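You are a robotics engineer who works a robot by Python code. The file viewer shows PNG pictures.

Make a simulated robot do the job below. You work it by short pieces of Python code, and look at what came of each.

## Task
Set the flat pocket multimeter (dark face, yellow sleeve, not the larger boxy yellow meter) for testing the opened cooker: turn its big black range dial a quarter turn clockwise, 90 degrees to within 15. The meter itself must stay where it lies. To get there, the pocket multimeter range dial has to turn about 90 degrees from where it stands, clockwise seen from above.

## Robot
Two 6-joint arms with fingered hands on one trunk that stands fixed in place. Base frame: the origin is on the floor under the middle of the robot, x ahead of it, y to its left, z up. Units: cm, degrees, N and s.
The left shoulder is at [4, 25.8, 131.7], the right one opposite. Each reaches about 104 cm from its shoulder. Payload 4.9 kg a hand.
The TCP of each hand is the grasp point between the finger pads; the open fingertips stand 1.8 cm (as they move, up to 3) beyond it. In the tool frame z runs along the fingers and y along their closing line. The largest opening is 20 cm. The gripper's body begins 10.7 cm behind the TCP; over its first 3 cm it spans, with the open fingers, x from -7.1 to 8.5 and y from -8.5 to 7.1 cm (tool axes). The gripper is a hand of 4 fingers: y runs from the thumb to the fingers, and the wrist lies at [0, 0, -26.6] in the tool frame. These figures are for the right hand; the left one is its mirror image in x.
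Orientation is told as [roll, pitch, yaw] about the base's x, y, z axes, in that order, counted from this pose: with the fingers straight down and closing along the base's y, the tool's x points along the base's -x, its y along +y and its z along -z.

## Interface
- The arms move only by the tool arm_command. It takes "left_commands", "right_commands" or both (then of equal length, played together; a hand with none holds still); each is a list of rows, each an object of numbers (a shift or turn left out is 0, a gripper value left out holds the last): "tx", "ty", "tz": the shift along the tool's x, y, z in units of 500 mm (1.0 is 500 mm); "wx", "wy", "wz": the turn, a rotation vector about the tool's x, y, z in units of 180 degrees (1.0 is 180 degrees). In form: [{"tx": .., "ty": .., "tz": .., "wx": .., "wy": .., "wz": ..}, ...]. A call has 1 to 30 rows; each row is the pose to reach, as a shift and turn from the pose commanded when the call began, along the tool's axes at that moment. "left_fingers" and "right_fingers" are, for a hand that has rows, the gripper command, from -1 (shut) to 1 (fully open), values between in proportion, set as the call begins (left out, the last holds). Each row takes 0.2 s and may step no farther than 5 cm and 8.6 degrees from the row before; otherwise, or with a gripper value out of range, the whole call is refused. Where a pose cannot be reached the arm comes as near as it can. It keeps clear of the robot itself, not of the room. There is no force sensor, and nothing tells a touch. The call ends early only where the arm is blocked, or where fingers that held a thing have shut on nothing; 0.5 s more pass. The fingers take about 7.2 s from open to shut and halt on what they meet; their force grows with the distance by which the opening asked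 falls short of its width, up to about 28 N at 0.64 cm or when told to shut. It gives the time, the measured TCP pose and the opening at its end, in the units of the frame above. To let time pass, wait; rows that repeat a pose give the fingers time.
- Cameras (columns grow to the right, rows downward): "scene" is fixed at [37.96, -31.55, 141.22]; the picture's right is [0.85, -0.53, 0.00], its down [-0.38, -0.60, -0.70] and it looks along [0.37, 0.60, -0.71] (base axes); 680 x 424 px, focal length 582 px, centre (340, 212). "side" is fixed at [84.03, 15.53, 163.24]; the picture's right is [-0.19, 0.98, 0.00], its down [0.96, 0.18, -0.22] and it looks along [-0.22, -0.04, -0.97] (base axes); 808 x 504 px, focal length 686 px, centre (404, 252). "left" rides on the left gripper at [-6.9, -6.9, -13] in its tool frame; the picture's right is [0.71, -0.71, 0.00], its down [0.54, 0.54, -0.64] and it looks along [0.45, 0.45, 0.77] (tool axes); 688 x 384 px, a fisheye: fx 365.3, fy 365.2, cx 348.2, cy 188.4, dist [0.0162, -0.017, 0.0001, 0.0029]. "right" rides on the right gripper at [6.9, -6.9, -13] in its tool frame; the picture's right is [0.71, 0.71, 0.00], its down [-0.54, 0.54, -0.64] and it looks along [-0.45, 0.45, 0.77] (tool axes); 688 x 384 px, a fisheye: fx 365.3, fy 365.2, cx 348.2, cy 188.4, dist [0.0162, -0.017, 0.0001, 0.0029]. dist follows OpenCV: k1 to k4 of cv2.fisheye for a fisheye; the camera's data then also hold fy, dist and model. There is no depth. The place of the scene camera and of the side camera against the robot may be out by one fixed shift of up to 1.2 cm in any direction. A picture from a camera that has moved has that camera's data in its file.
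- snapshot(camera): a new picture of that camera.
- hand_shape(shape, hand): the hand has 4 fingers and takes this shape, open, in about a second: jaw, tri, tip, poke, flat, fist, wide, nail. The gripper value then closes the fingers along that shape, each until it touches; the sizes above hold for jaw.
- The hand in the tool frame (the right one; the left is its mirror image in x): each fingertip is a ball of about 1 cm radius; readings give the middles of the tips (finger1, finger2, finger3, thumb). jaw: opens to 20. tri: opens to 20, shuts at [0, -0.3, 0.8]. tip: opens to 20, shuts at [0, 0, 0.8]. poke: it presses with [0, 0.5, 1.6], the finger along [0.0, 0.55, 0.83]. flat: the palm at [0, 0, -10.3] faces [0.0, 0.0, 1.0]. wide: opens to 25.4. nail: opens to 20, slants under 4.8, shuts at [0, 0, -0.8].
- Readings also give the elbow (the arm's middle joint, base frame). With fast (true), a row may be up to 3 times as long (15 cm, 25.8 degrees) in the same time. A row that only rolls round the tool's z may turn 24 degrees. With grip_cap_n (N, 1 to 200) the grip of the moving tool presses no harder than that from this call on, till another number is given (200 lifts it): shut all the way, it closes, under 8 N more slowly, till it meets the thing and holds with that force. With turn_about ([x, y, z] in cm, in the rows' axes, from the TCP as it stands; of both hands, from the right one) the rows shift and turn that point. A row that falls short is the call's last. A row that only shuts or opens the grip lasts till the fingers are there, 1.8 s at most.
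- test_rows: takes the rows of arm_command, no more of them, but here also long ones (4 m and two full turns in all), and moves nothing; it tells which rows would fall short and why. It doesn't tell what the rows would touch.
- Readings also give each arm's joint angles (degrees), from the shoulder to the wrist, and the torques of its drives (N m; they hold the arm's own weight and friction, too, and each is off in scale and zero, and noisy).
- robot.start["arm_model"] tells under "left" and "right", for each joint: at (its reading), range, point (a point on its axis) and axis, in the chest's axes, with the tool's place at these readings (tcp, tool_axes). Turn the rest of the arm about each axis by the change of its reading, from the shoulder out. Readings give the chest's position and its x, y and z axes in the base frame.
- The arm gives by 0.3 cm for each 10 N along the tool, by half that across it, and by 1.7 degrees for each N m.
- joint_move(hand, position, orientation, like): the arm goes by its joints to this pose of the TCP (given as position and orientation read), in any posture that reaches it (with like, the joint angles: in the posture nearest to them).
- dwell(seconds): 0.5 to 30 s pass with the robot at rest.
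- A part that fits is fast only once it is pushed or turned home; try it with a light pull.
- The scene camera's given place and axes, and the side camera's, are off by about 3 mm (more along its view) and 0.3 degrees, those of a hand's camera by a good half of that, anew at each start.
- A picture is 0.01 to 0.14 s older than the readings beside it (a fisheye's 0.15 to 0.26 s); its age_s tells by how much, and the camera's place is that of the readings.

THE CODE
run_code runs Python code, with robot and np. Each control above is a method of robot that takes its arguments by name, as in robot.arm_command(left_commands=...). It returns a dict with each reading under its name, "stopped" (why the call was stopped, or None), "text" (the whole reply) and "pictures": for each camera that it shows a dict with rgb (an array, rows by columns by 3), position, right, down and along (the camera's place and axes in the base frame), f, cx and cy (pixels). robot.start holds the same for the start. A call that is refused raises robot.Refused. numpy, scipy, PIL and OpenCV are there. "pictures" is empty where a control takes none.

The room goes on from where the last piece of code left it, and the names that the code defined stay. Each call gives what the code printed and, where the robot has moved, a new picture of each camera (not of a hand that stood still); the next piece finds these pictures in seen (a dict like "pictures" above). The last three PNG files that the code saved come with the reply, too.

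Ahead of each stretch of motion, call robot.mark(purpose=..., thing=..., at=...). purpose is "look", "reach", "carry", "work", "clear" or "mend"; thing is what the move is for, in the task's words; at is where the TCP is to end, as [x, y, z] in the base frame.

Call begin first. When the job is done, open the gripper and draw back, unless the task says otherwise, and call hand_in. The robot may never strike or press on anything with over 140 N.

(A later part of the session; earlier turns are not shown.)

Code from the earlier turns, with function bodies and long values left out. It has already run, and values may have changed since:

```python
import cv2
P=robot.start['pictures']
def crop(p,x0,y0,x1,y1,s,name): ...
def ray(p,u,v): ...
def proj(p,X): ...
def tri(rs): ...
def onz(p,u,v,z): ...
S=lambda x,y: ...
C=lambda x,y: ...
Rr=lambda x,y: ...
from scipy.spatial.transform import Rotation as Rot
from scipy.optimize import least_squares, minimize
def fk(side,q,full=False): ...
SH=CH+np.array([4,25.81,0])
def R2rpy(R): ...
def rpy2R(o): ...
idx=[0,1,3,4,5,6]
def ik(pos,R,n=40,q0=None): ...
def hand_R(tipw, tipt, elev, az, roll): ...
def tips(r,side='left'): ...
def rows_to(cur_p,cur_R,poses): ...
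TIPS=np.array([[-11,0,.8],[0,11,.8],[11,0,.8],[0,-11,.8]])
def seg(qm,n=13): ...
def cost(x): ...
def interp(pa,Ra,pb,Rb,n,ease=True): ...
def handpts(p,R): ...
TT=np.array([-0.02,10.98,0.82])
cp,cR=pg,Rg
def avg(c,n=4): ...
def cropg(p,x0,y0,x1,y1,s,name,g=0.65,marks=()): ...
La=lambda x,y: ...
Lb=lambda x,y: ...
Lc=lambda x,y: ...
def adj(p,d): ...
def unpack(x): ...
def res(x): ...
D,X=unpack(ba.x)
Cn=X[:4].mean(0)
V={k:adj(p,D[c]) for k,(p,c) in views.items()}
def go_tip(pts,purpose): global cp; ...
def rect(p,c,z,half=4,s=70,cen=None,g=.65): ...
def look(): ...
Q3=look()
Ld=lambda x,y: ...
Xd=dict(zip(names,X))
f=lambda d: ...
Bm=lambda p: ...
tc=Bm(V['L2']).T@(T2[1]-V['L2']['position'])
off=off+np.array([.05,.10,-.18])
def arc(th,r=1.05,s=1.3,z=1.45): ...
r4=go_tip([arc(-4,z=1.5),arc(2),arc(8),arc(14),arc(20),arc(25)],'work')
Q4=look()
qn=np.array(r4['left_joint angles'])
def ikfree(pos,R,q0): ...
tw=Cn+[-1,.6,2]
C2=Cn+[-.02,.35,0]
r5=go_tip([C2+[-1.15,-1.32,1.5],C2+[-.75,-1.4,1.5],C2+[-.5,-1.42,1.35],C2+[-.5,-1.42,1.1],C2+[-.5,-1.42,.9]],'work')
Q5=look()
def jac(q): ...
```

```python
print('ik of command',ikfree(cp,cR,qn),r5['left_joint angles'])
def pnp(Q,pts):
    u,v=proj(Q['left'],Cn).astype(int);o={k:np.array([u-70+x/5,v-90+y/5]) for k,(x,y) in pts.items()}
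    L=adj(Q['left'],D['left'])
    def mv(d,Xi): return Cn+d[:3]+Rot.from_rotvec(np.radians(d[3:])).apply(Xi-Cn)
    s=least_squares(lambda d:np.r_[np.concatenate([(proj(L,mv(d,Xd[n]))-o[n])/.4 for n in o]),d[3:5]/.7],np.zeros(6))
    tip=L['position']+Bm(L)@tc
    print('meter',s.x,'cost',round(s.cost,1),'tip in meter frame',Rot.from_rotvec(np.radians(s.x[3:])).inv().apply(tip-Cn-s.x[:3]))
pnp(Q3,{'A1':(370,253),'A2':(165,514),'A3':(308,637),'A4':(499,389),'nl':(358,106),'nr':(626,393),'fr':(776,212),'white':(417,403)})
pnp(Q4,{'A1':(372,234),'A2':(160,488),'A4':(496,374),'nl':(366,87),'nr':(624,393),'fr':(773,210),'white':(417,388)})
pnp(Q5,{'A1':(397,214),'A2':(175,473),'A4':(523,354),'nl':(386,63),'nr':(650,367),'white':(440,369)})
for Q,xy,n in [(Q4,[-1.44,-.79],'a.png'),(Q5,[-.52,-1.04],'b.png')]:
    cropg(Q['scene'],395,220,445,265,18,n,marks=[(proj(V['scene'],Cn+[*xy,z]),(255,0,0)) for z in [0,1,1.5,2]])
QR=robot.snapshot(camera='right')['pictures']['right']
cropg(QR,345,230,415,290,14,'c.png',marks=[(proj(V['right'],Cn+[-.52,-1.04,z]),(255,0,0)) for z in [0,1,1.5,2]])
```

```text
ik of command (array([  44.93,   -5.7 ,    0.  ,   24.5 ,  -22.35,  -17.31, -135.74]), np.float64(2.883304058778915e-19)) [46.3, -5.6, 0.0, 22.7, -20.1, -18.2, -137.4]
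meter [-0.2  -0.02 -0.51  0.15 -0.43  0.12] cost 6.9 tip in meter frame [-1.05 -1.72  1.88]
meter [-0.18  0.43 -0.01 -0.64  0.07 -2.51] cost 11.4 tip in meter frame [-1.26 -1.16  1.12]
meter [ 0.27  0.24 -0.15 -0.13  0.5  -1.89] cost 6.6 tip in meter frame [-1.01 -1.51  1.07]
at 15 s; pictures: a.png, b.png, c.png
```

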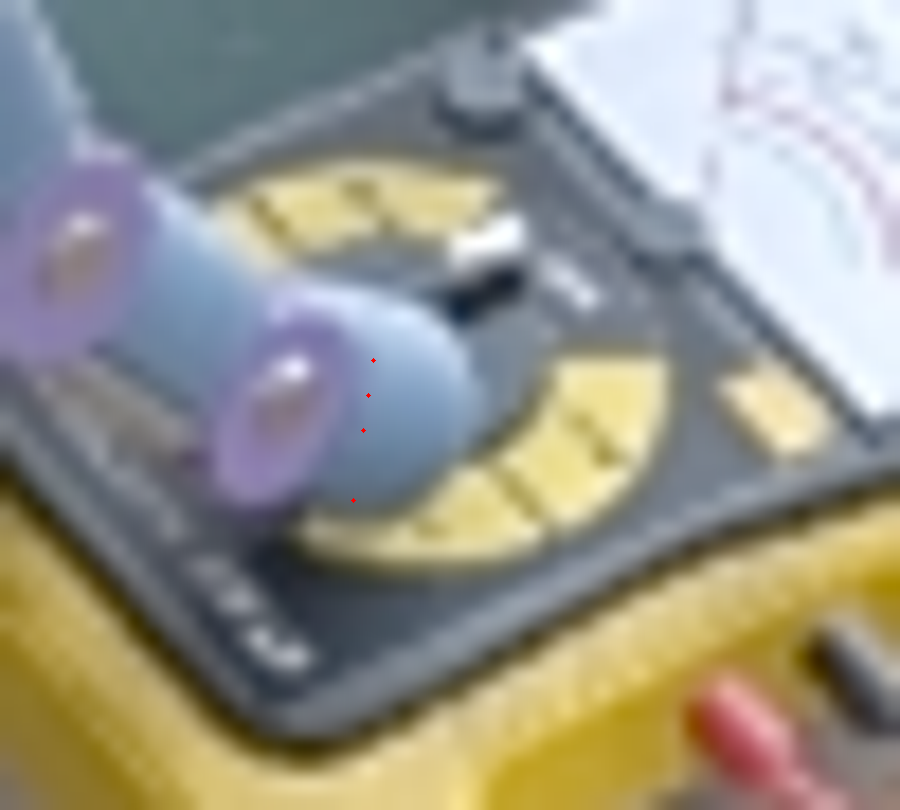

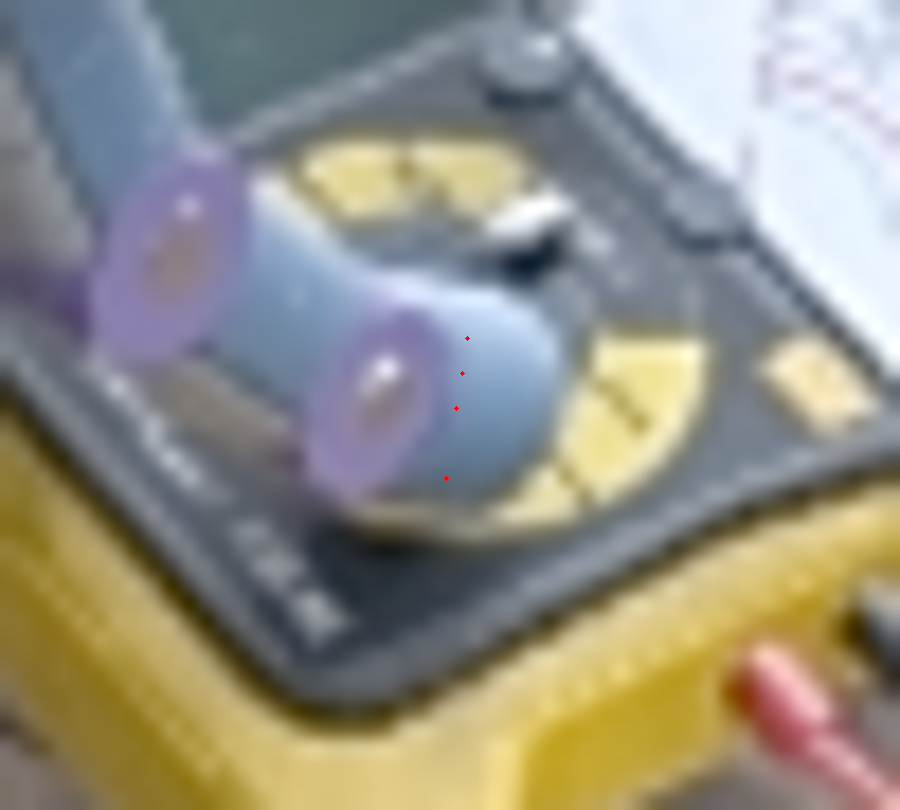

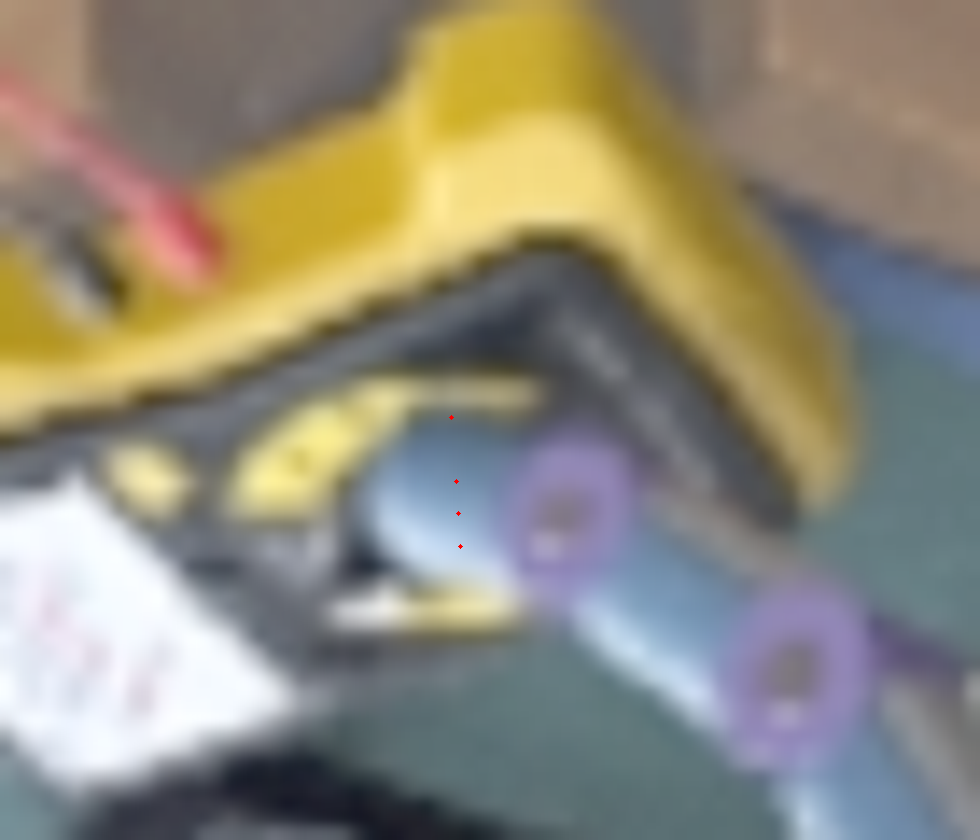

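```python
C3=Cn+[.55,.40,0];v0=np.array([-1.07,-1.47,0])
def arc2(th,z): return C3+Rot.from_euler('z',-th,degrees=True).apply(v0)+[0,0,z]
r6=go_tip([arc2(0,.78),arc2(1,.68),arc2(5,.65),arc2(9,.65),arc2(13,.65),arc2(17,.65)],'work')
Q6=look();print(r6['left_position'],r6['left_orientation'],cp)
```

```text
stopped None tip rel [-0.68 -1.01  1.03] want [-0.9  -0.69  0.65] [0.2, 10.77, 0.89] [44.6, -5.4, 0.0, 25.7, -18.4, -18.6, -138.6] [21.31, -2.09, -0.43, 11.31, -0.25, -0.39, -0.64]
meter shift cm (pic right,down) [0.15 0.52] turn 2.47 cc 0.994
[90.38, 19.15, 75.99] [-54.4, 12.1, 99.7] [90.18 19.31 75.58]
at 17 s; pictures: scene, left, side, a.png, b.png, c.png
```

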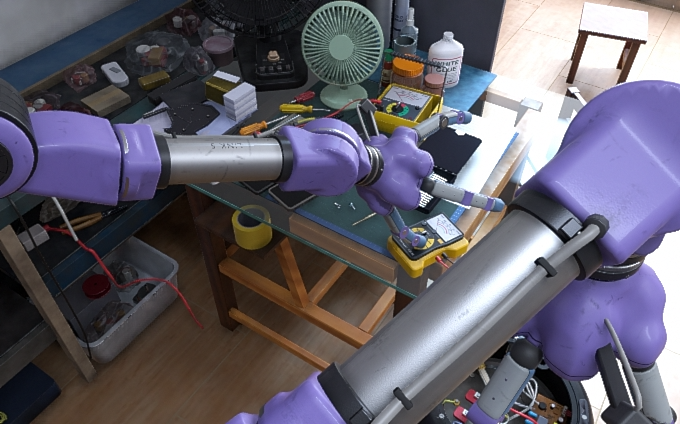

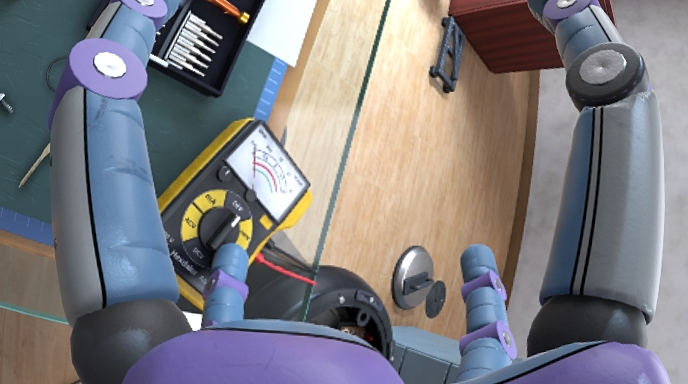

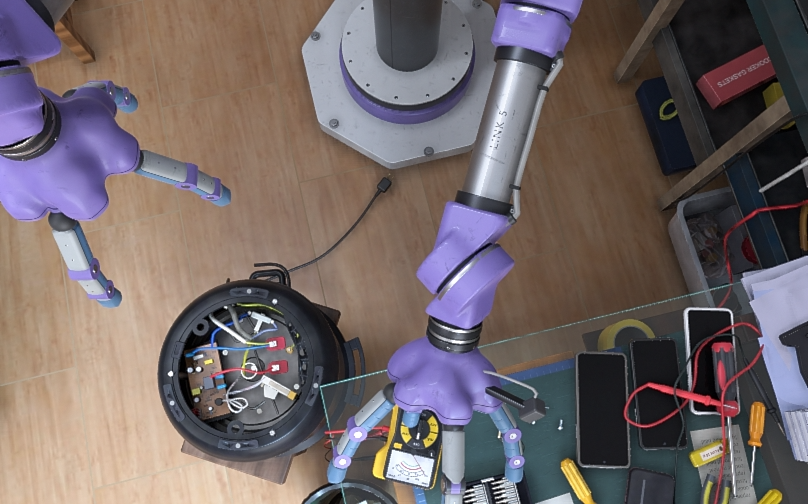

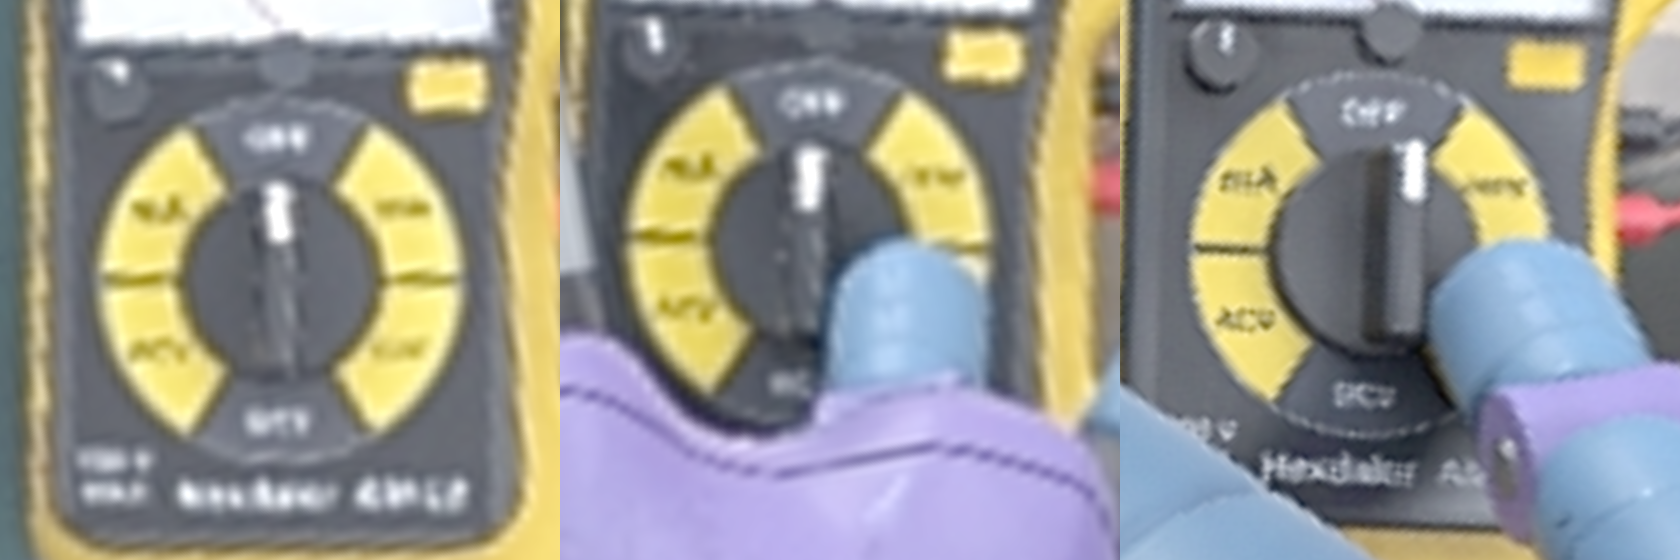

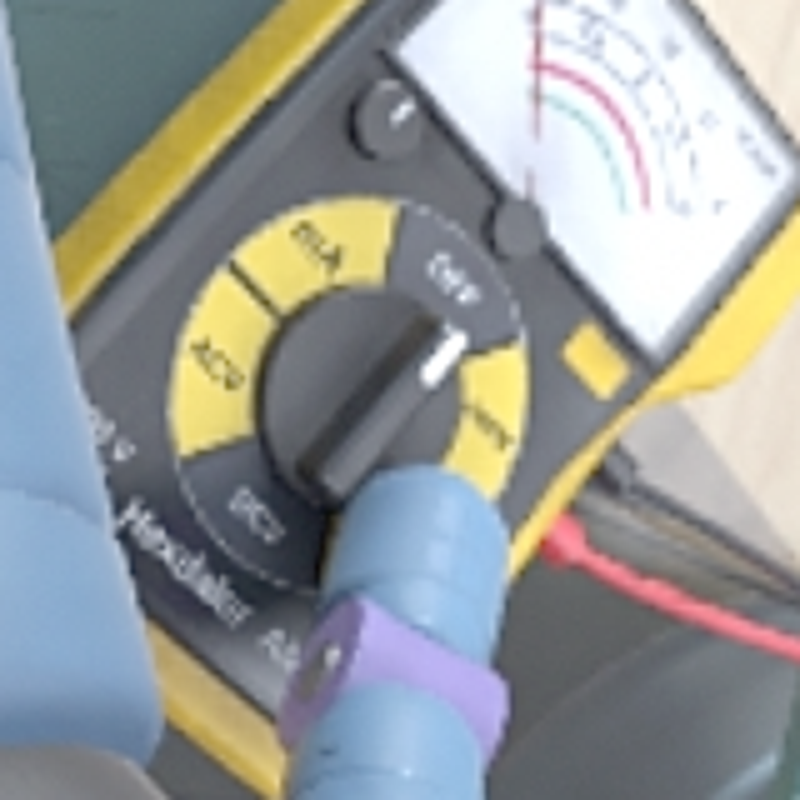

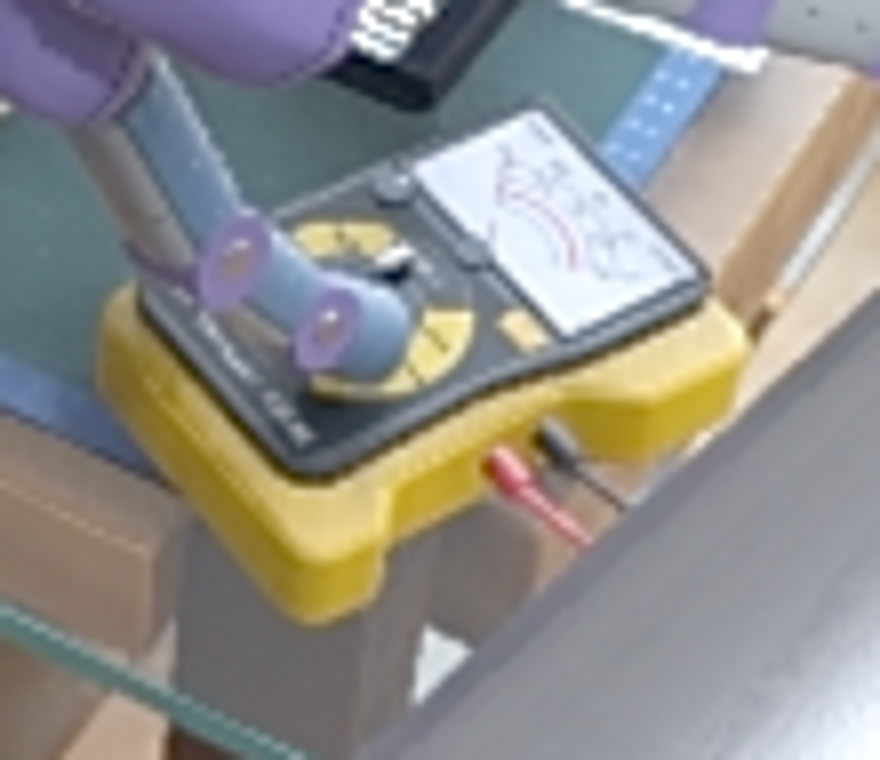

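```python
r7=go_tip([arc2(t,.62) for t in [22,27,32,37]],'work')
Q7=look();print(r7['left_position'],r7['left_orientation'],cp)
```

```text
stopped None tip rel [-0.99 -0.56  1.06] want [-1.19 -0.13  0.62] [0.11, 11.0, 0.78] [42.7, -5.1, 0.0, 28.8, -16.0, -19.2, -140.1] [19.77, 0.56, -0.69, 10.21, -0.95, -1.16, -0.9]
meter shift cm (pic right,down) [0.19 0.5 ] turn 2.4 cc 0.993
[90.19, 19.7, 76.19] [-54.9, 12.8, 99.9] [89.89 19.88 75.55]
at 18 s; pictures: scene, left, side, a.png, b.png, c.png
```

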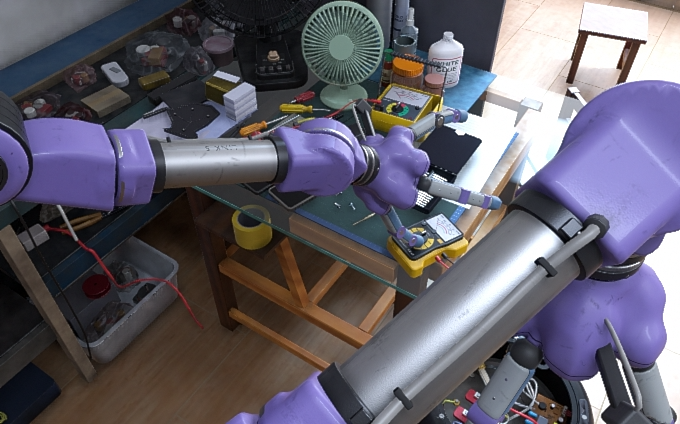

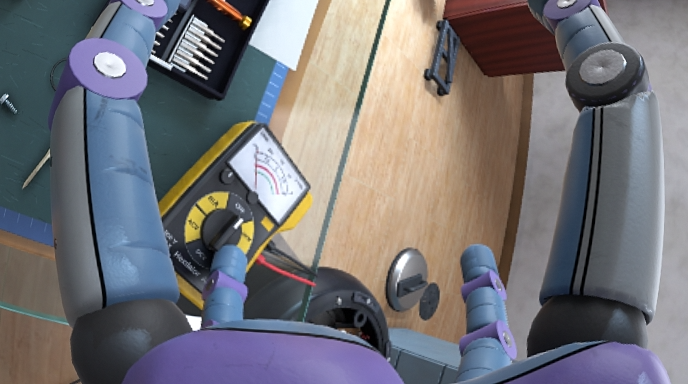

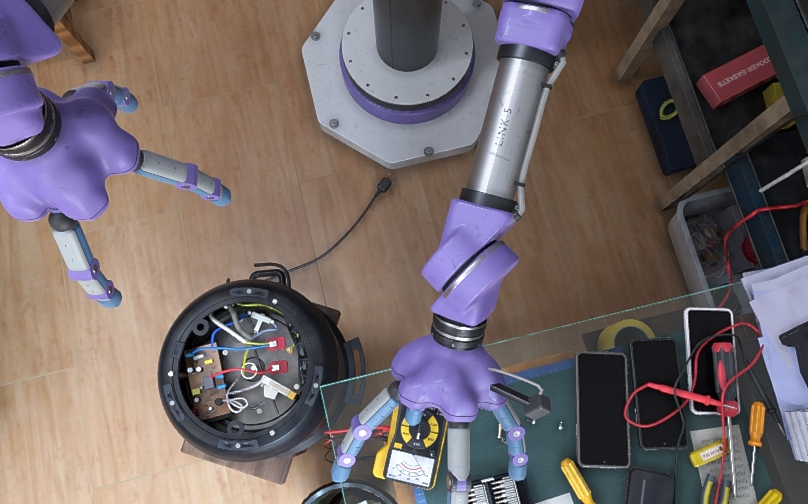

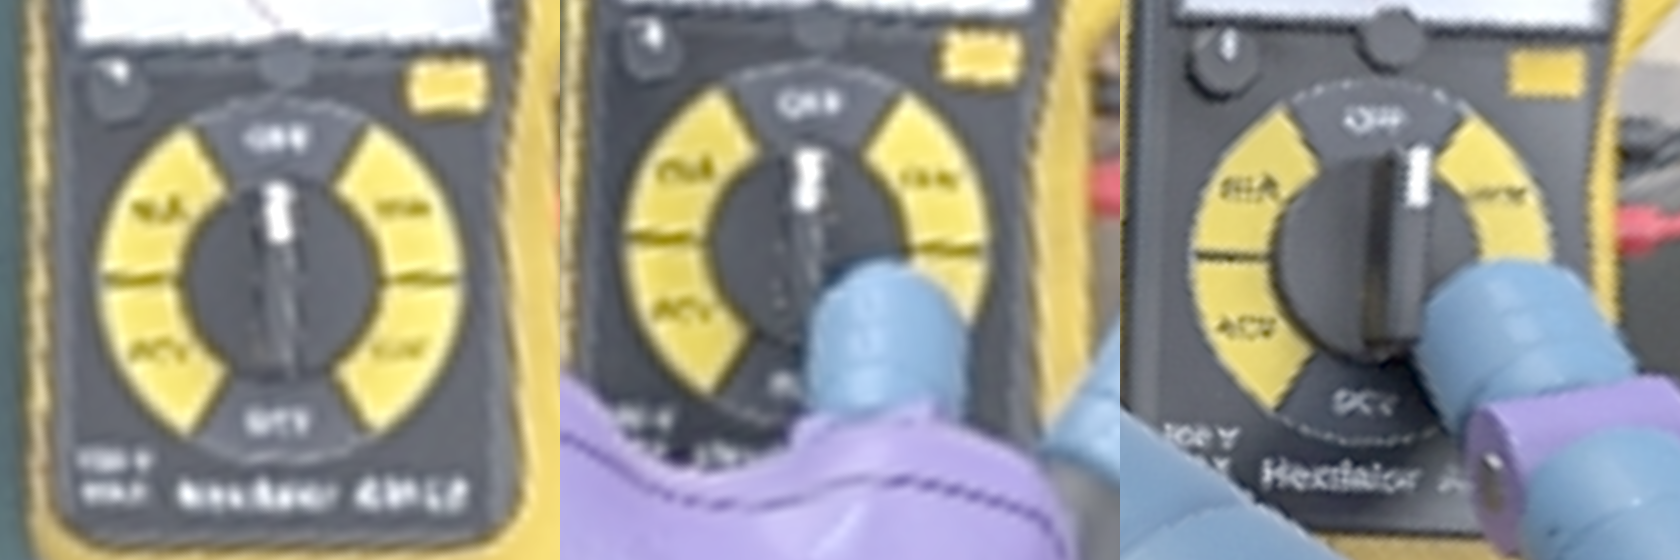

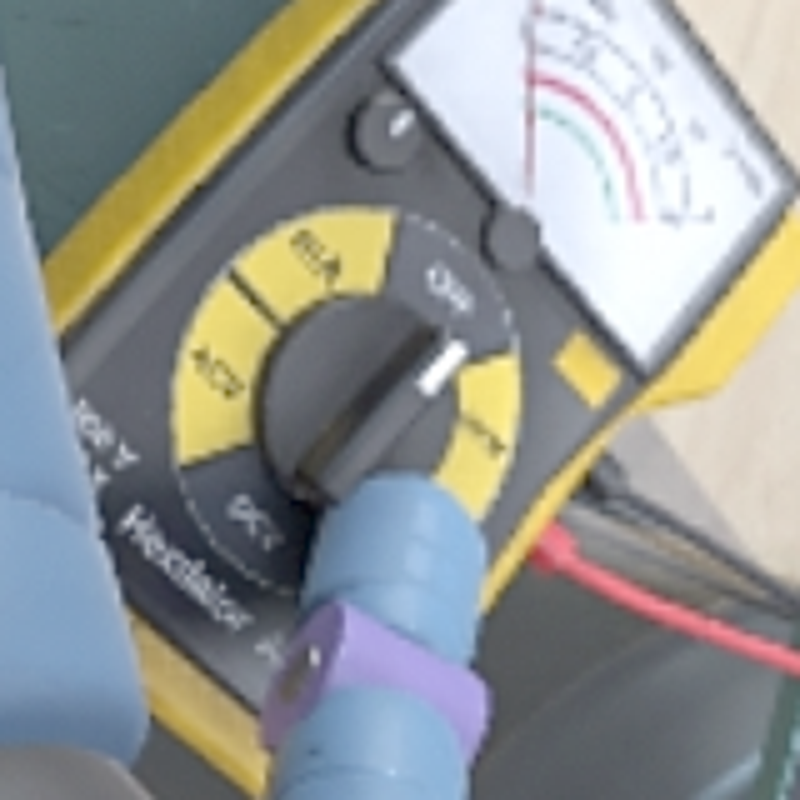

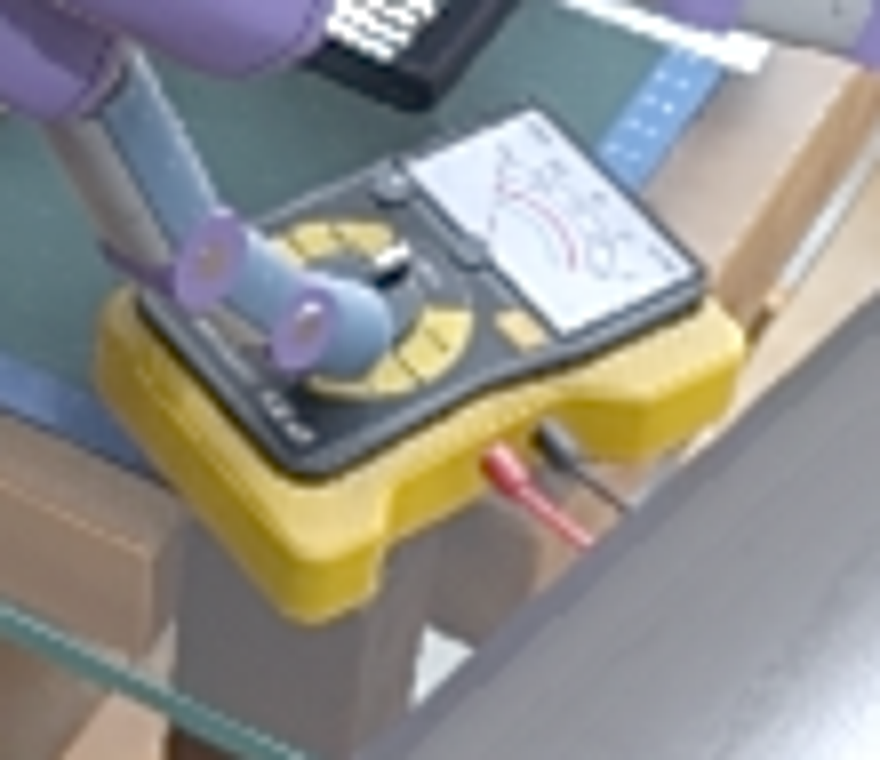

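```python
r8=go_tip([C3+[-1.72,-.48,.52],C3+[-1.69,-.38,.45],C3+[-1.66,-.27,.42],C3+[-1.64,-.17,.42]],'work')
Q8=look();print(r8['left_position'],r8['left_orientation'],cp)
```

```text
stopped None tip rel [-0.81 -0.68  0.98] want [-1.09  0.23  0.42] [0.07, 11.0, 0.82] [44.0, -4.9, 0.0, 26.9, -14.2, -19.0, -141.3] [17.56, 3.26, -0.15, 7.81, -1.32, -1.69, -1.18]
meter shift cm (pic right,down) [0.21 0.51] turn 2.33 cc 0.993
[90.44, 19.64, 76.05] [-54.2, 13.3, 100.0] [89.99 20.24 75.35]
at 20 s; pictures: scene, side, a.png, b.png, c.png
```

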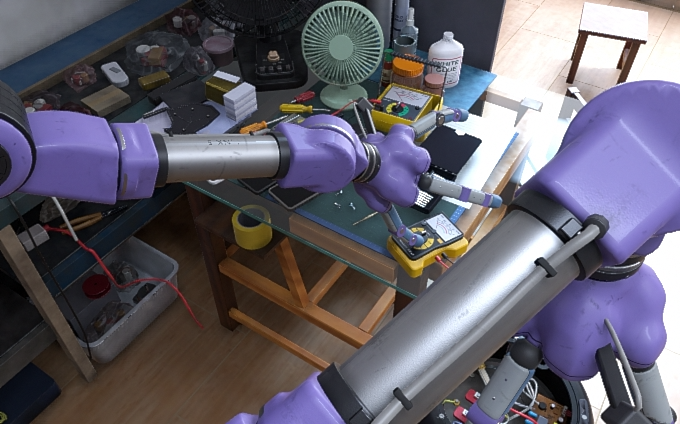

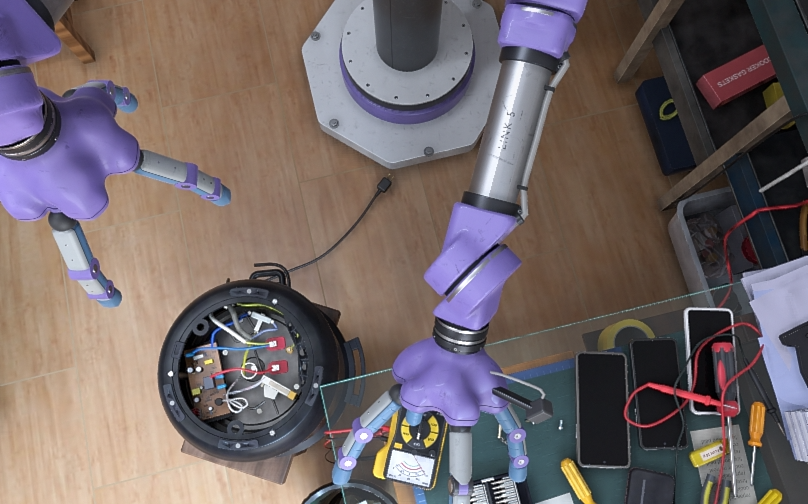

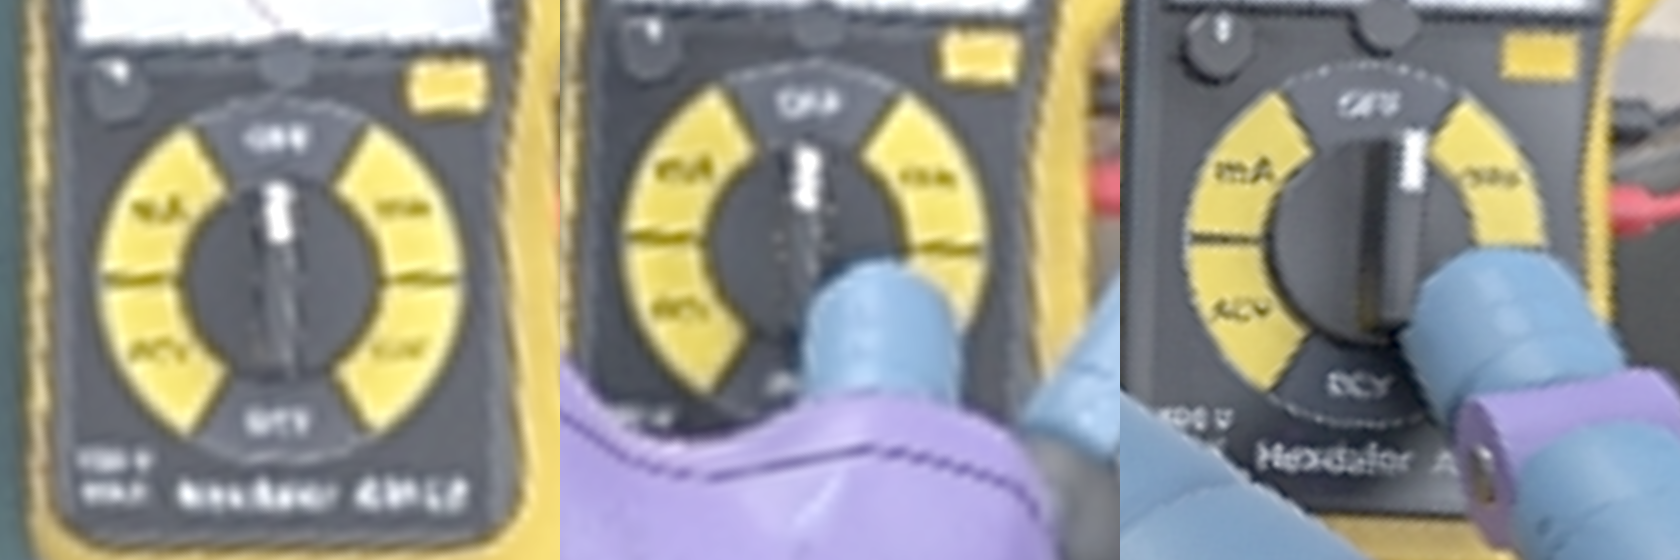

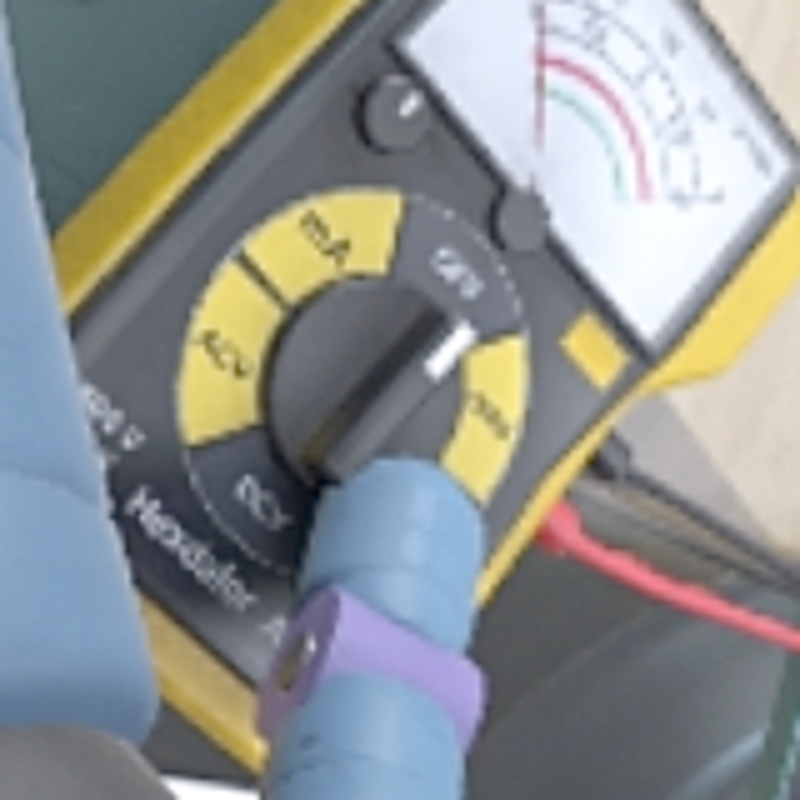

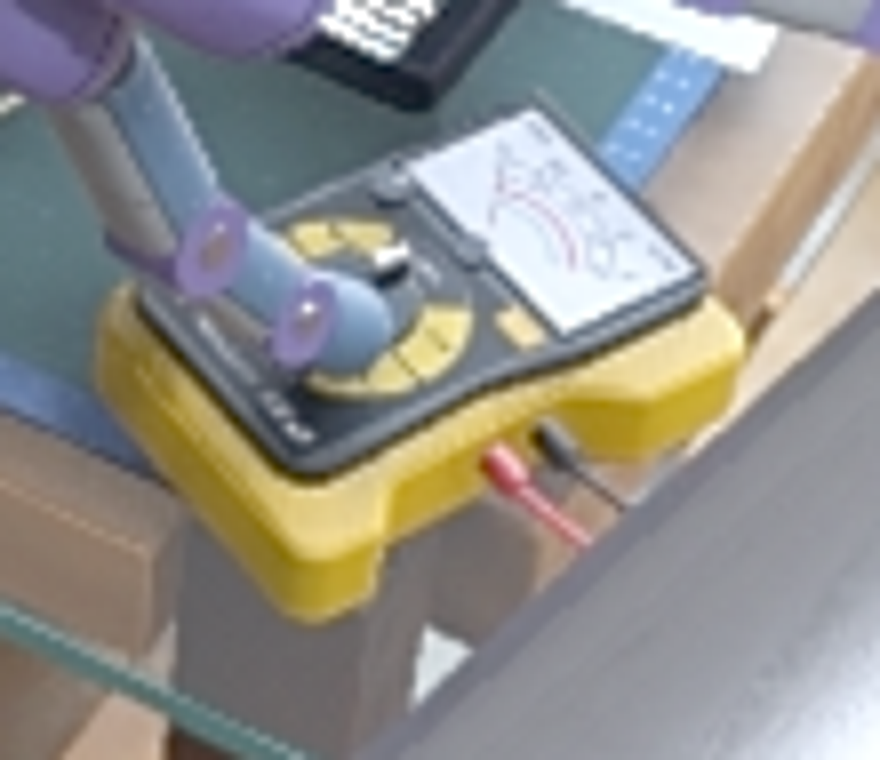

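```python
G0=cv2.cvtColor(P['side']['rgb'],cv2.COLOR_RGB2GRAY).astype(np.float32)
c_px=np.array(S(456,400))-.5
Wl=np.array([[1,0,373.5],[0,1,444]],np.float32)
def meas(p=None,W0=None):
    global Wl
    p=p or robot.snapshot(camera='side')['pictures']['side']
    b=cv2.cvtColor(p['rgb'],cv2.COLOR_RGB2GRAY).astype(np.float32)
    cc,W=cv2.findTransformECC(G0[441:480,372:420],b,(Wl if W0 is None else W0).copy(),cv2.MOTION_EUCLIDEAN,(3,100,1e-6),None,3)
    if W0 is None and cc>.97: Wl=W
    c=W@np.r_[c_px-[372,441],1];rot=np.degrees(np.arctan2(W[1,0],W[0,0]))
    yy,xx=np.mgrid[:b.shape[0],:b.shape[1]];m=np.hypot(xx-c[0],yy-c[1])<10.3
    w=np.clip(p['rgb'].min(2).astype(float)-135,0,None)*m
    d=np.array([(w*xx).sum(),(w*yy).sum()])/max(w.sum(),1e-6)-c
    cw=onz(V['side'],*(c+.5),Cn[2]);dw=onz(V['side'],*(c+d+.5),Cn[2])-cw
    return dict(shift=(cw-onz(V['side'],*(c_px+.5),Cn[2]))[:2],rot=round(float(rot),1),dial=round(float(-np.degrees(np.arctan2(dw[1],dw[0]))-rot),1),cc=round(cc,3),w=int(w.sum()))
m0=meas(P['side'],np.array([[1,0,372],[0,1,441]],np.float32));print('start',m0)
m8=meas();print('now',m8)
cur=C3+[-1.64,-.17,.42]
for k in range(4):
    cur=cur+[-.03,.16,0]
    r9=go_tip([cur],'work');m=meas();print(m)
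    if m['dial']-m8['dial']>5 or np.linalg.norm(m['shift']-m8['shift'])>.08: break
Q9=look()
```

```text
start {'shift': array([-0.01, -0.01]), 'rot': -0.2, 'dial': -1.4, 'cc': 0.998, 'w': 1326}
now {'shift': array([0.51, 0.51]), 'rot': 2.4, 'dial': 6.9, 'cc': 0.993, 'w': 1385}
stopped None tip rel [-0.8  -0.66  0.97] want [-1.12  0.39  0.42] [0.06, 10.98, 0.87] [44.1, -4.8, 0.0, 26.8, -13.0, -19.3, -142.1] [16.94, 3.89, -0.23, 7.76, -1.5, -1.8, -1.31]
{'shift': array([0.51, 0.51]), 'rot': 2.3, 'dial': 7.2, 'cc': 0.993, 'w': 1464}
stopped None tip rel [-0.88 -0.51  1.18] want [-1.15  0.55  0.42] [0.13, 10.94, 0.8] [43.8, -4.7, 0.0, 27.3, -12.8, -19.2, -142.0] [18.56, 4.29, -0.28, 9.33, -1.63, -1.99, -1.38]
{'shift': array([0.51, 0.53]), 'rot': 2.4, 'dial': 9.4, 'cc': 0.993, 'w': 1444}
stopped None tip rel [-1.27  0.26  0.98] want [-1.18  0.71  0.42] [-0.2, 11.06, 0.72] [43.1, -4.5, 0.0, 28.6, -11.3, -20.0, -143.3] [17.29, 2.06, 0.14, 8.31, -1.41, -1.29, -0.96]
{'shift': array([0.53, 0.53]), 'rot': 2.3, 'dial': 36.0, 'cc': 0.993, 'w': 1489}
meter shift cm (pic right,down) [0.23 0.55] turn 2.25 cc 0.993
at 22 s; pictures: scene, left, side, a.png, b.png, c.png
```

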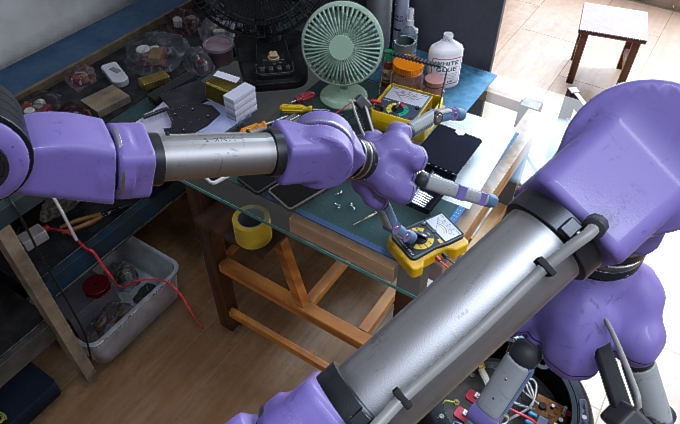

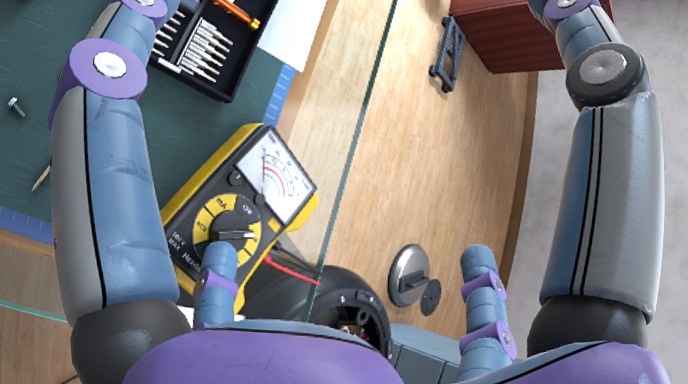

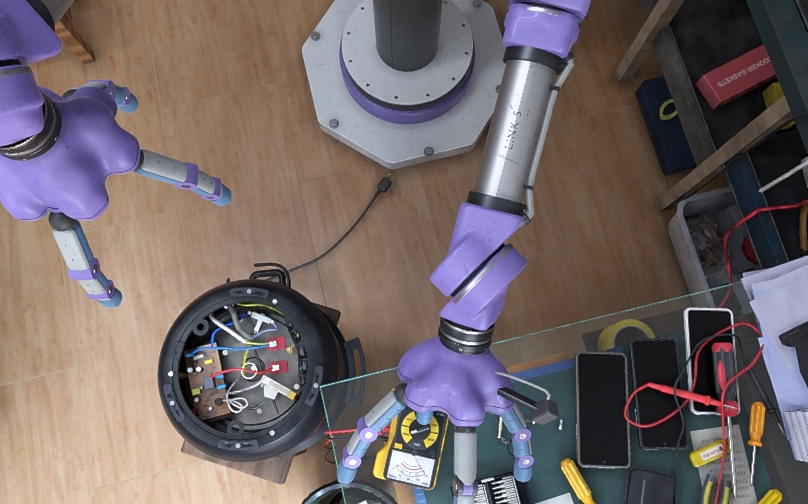

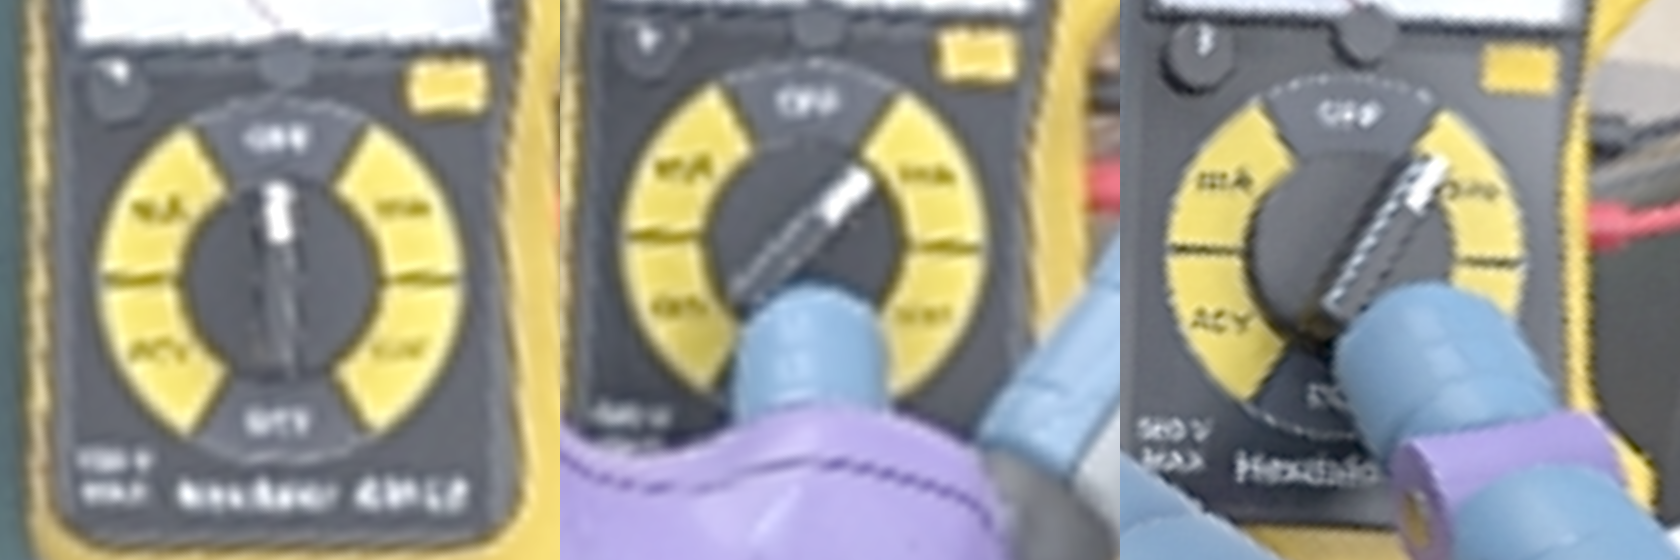

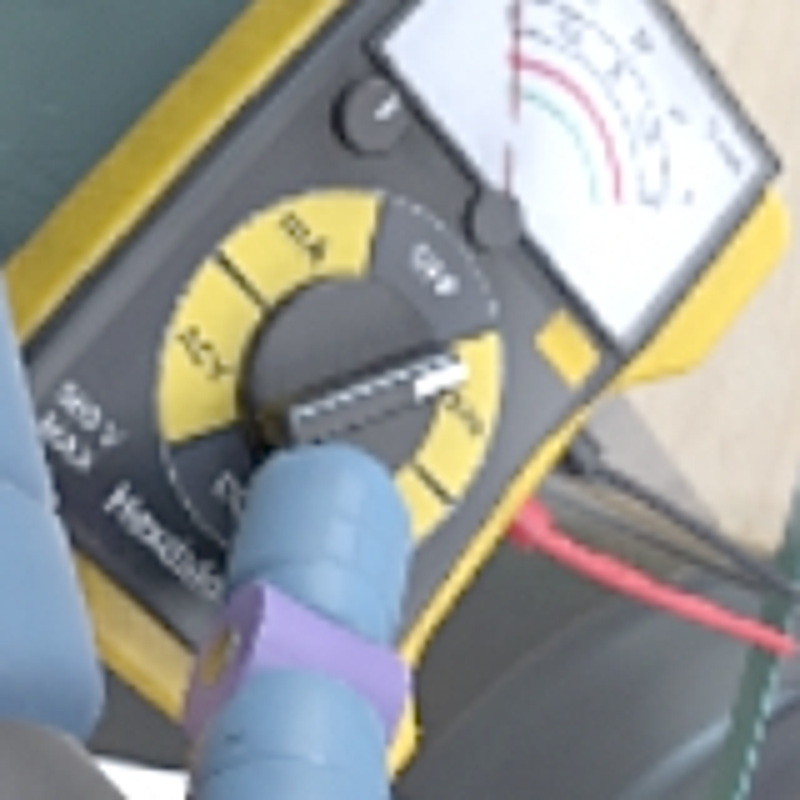

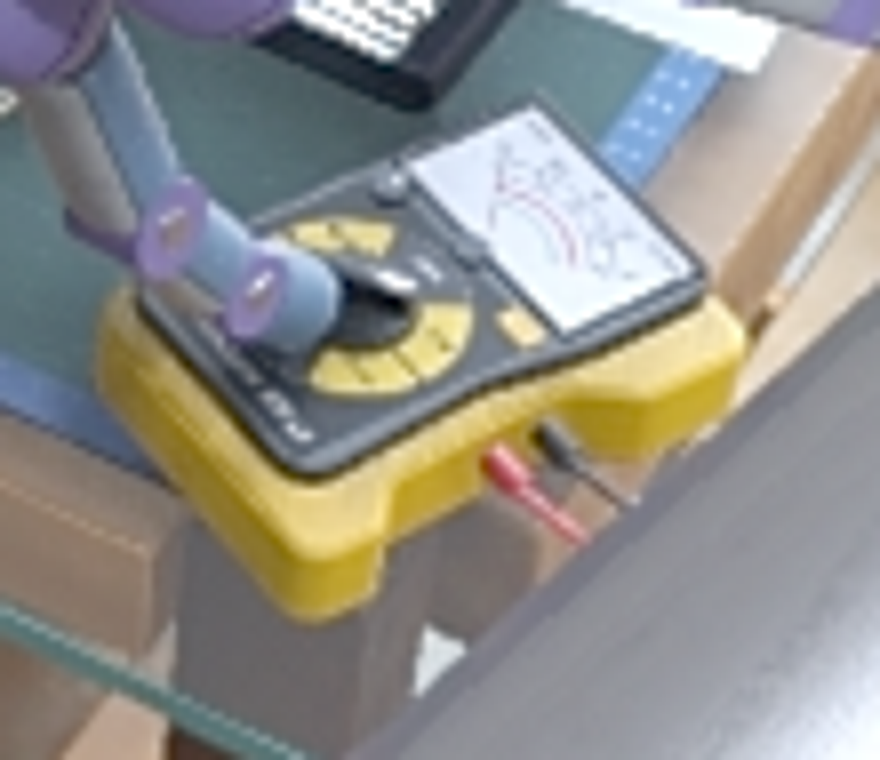

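```python
m9=meas();print(m9)
C4=Cn+np.r_[m9['shift'],0]
def go_tip2(pts,elevs,purpose):
    global cp,cR
    poses=[]
    for t,e in zip(pts,elevs):
        R=hand_R(np.zeros(3),[0,11,.8],e,-8,21)[1];poses.append((np.array(t)+off-R@TT,R))
    robot.mark(purpose=purpose,thing='pocket multimeter range dial',at=[float(v) for v in poses[-1][0]])
    r=robot.arm_command(left_commands=rows_to(cp,cR,poses));cp,cR=poses[-1]
    print('stopped',r['stopped'],'tip rel',tips(r)[1]-C4,'want',np.array(pts[-1])-C4,r['left_joint angles'],r['left_joint torques'])
    return r
a=cur;b=C4+[-1.3,.95,.42]
r10=go_tip2([a+(b-a)*u for u in np.linspace(0,1,7)[1:]],np.linspace(55,53,7)[1:],'work');cur=b
print(meas());Q10=look();print(meas())
```

```text
{'shift': array([0.54, 0.52]), 'rot': 2.2, 'dial': 58.6, 'cc': 0.994, 'w': 1700}
stopped None tip rel [-1.73  0.37  1.09] want [-1.3   0.95  0.42] [43.5, -3.6, 0.0, 28.3, -6.6, -19.7, -149.9] [17.63, -0.76, -0.05, 8.12, -0.82, -0.35, -0.65]
{'shift': array([0.59, 0.51]), 'rot': 2.2, 'dial': 60.2, 'cc': 0.992, 'w': 1677}
meter shift cm (pic right,down) [0.22 0.61] turn 2.23 cc 0.992
{'shift': array([0.59, 0.51]), 'rot': 2.2, 'dial': 60.2, 'cc': 0.993, 'w': 1670}
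at 24 s; pictures: scene, left, side, a.png, b.png, c.png
```

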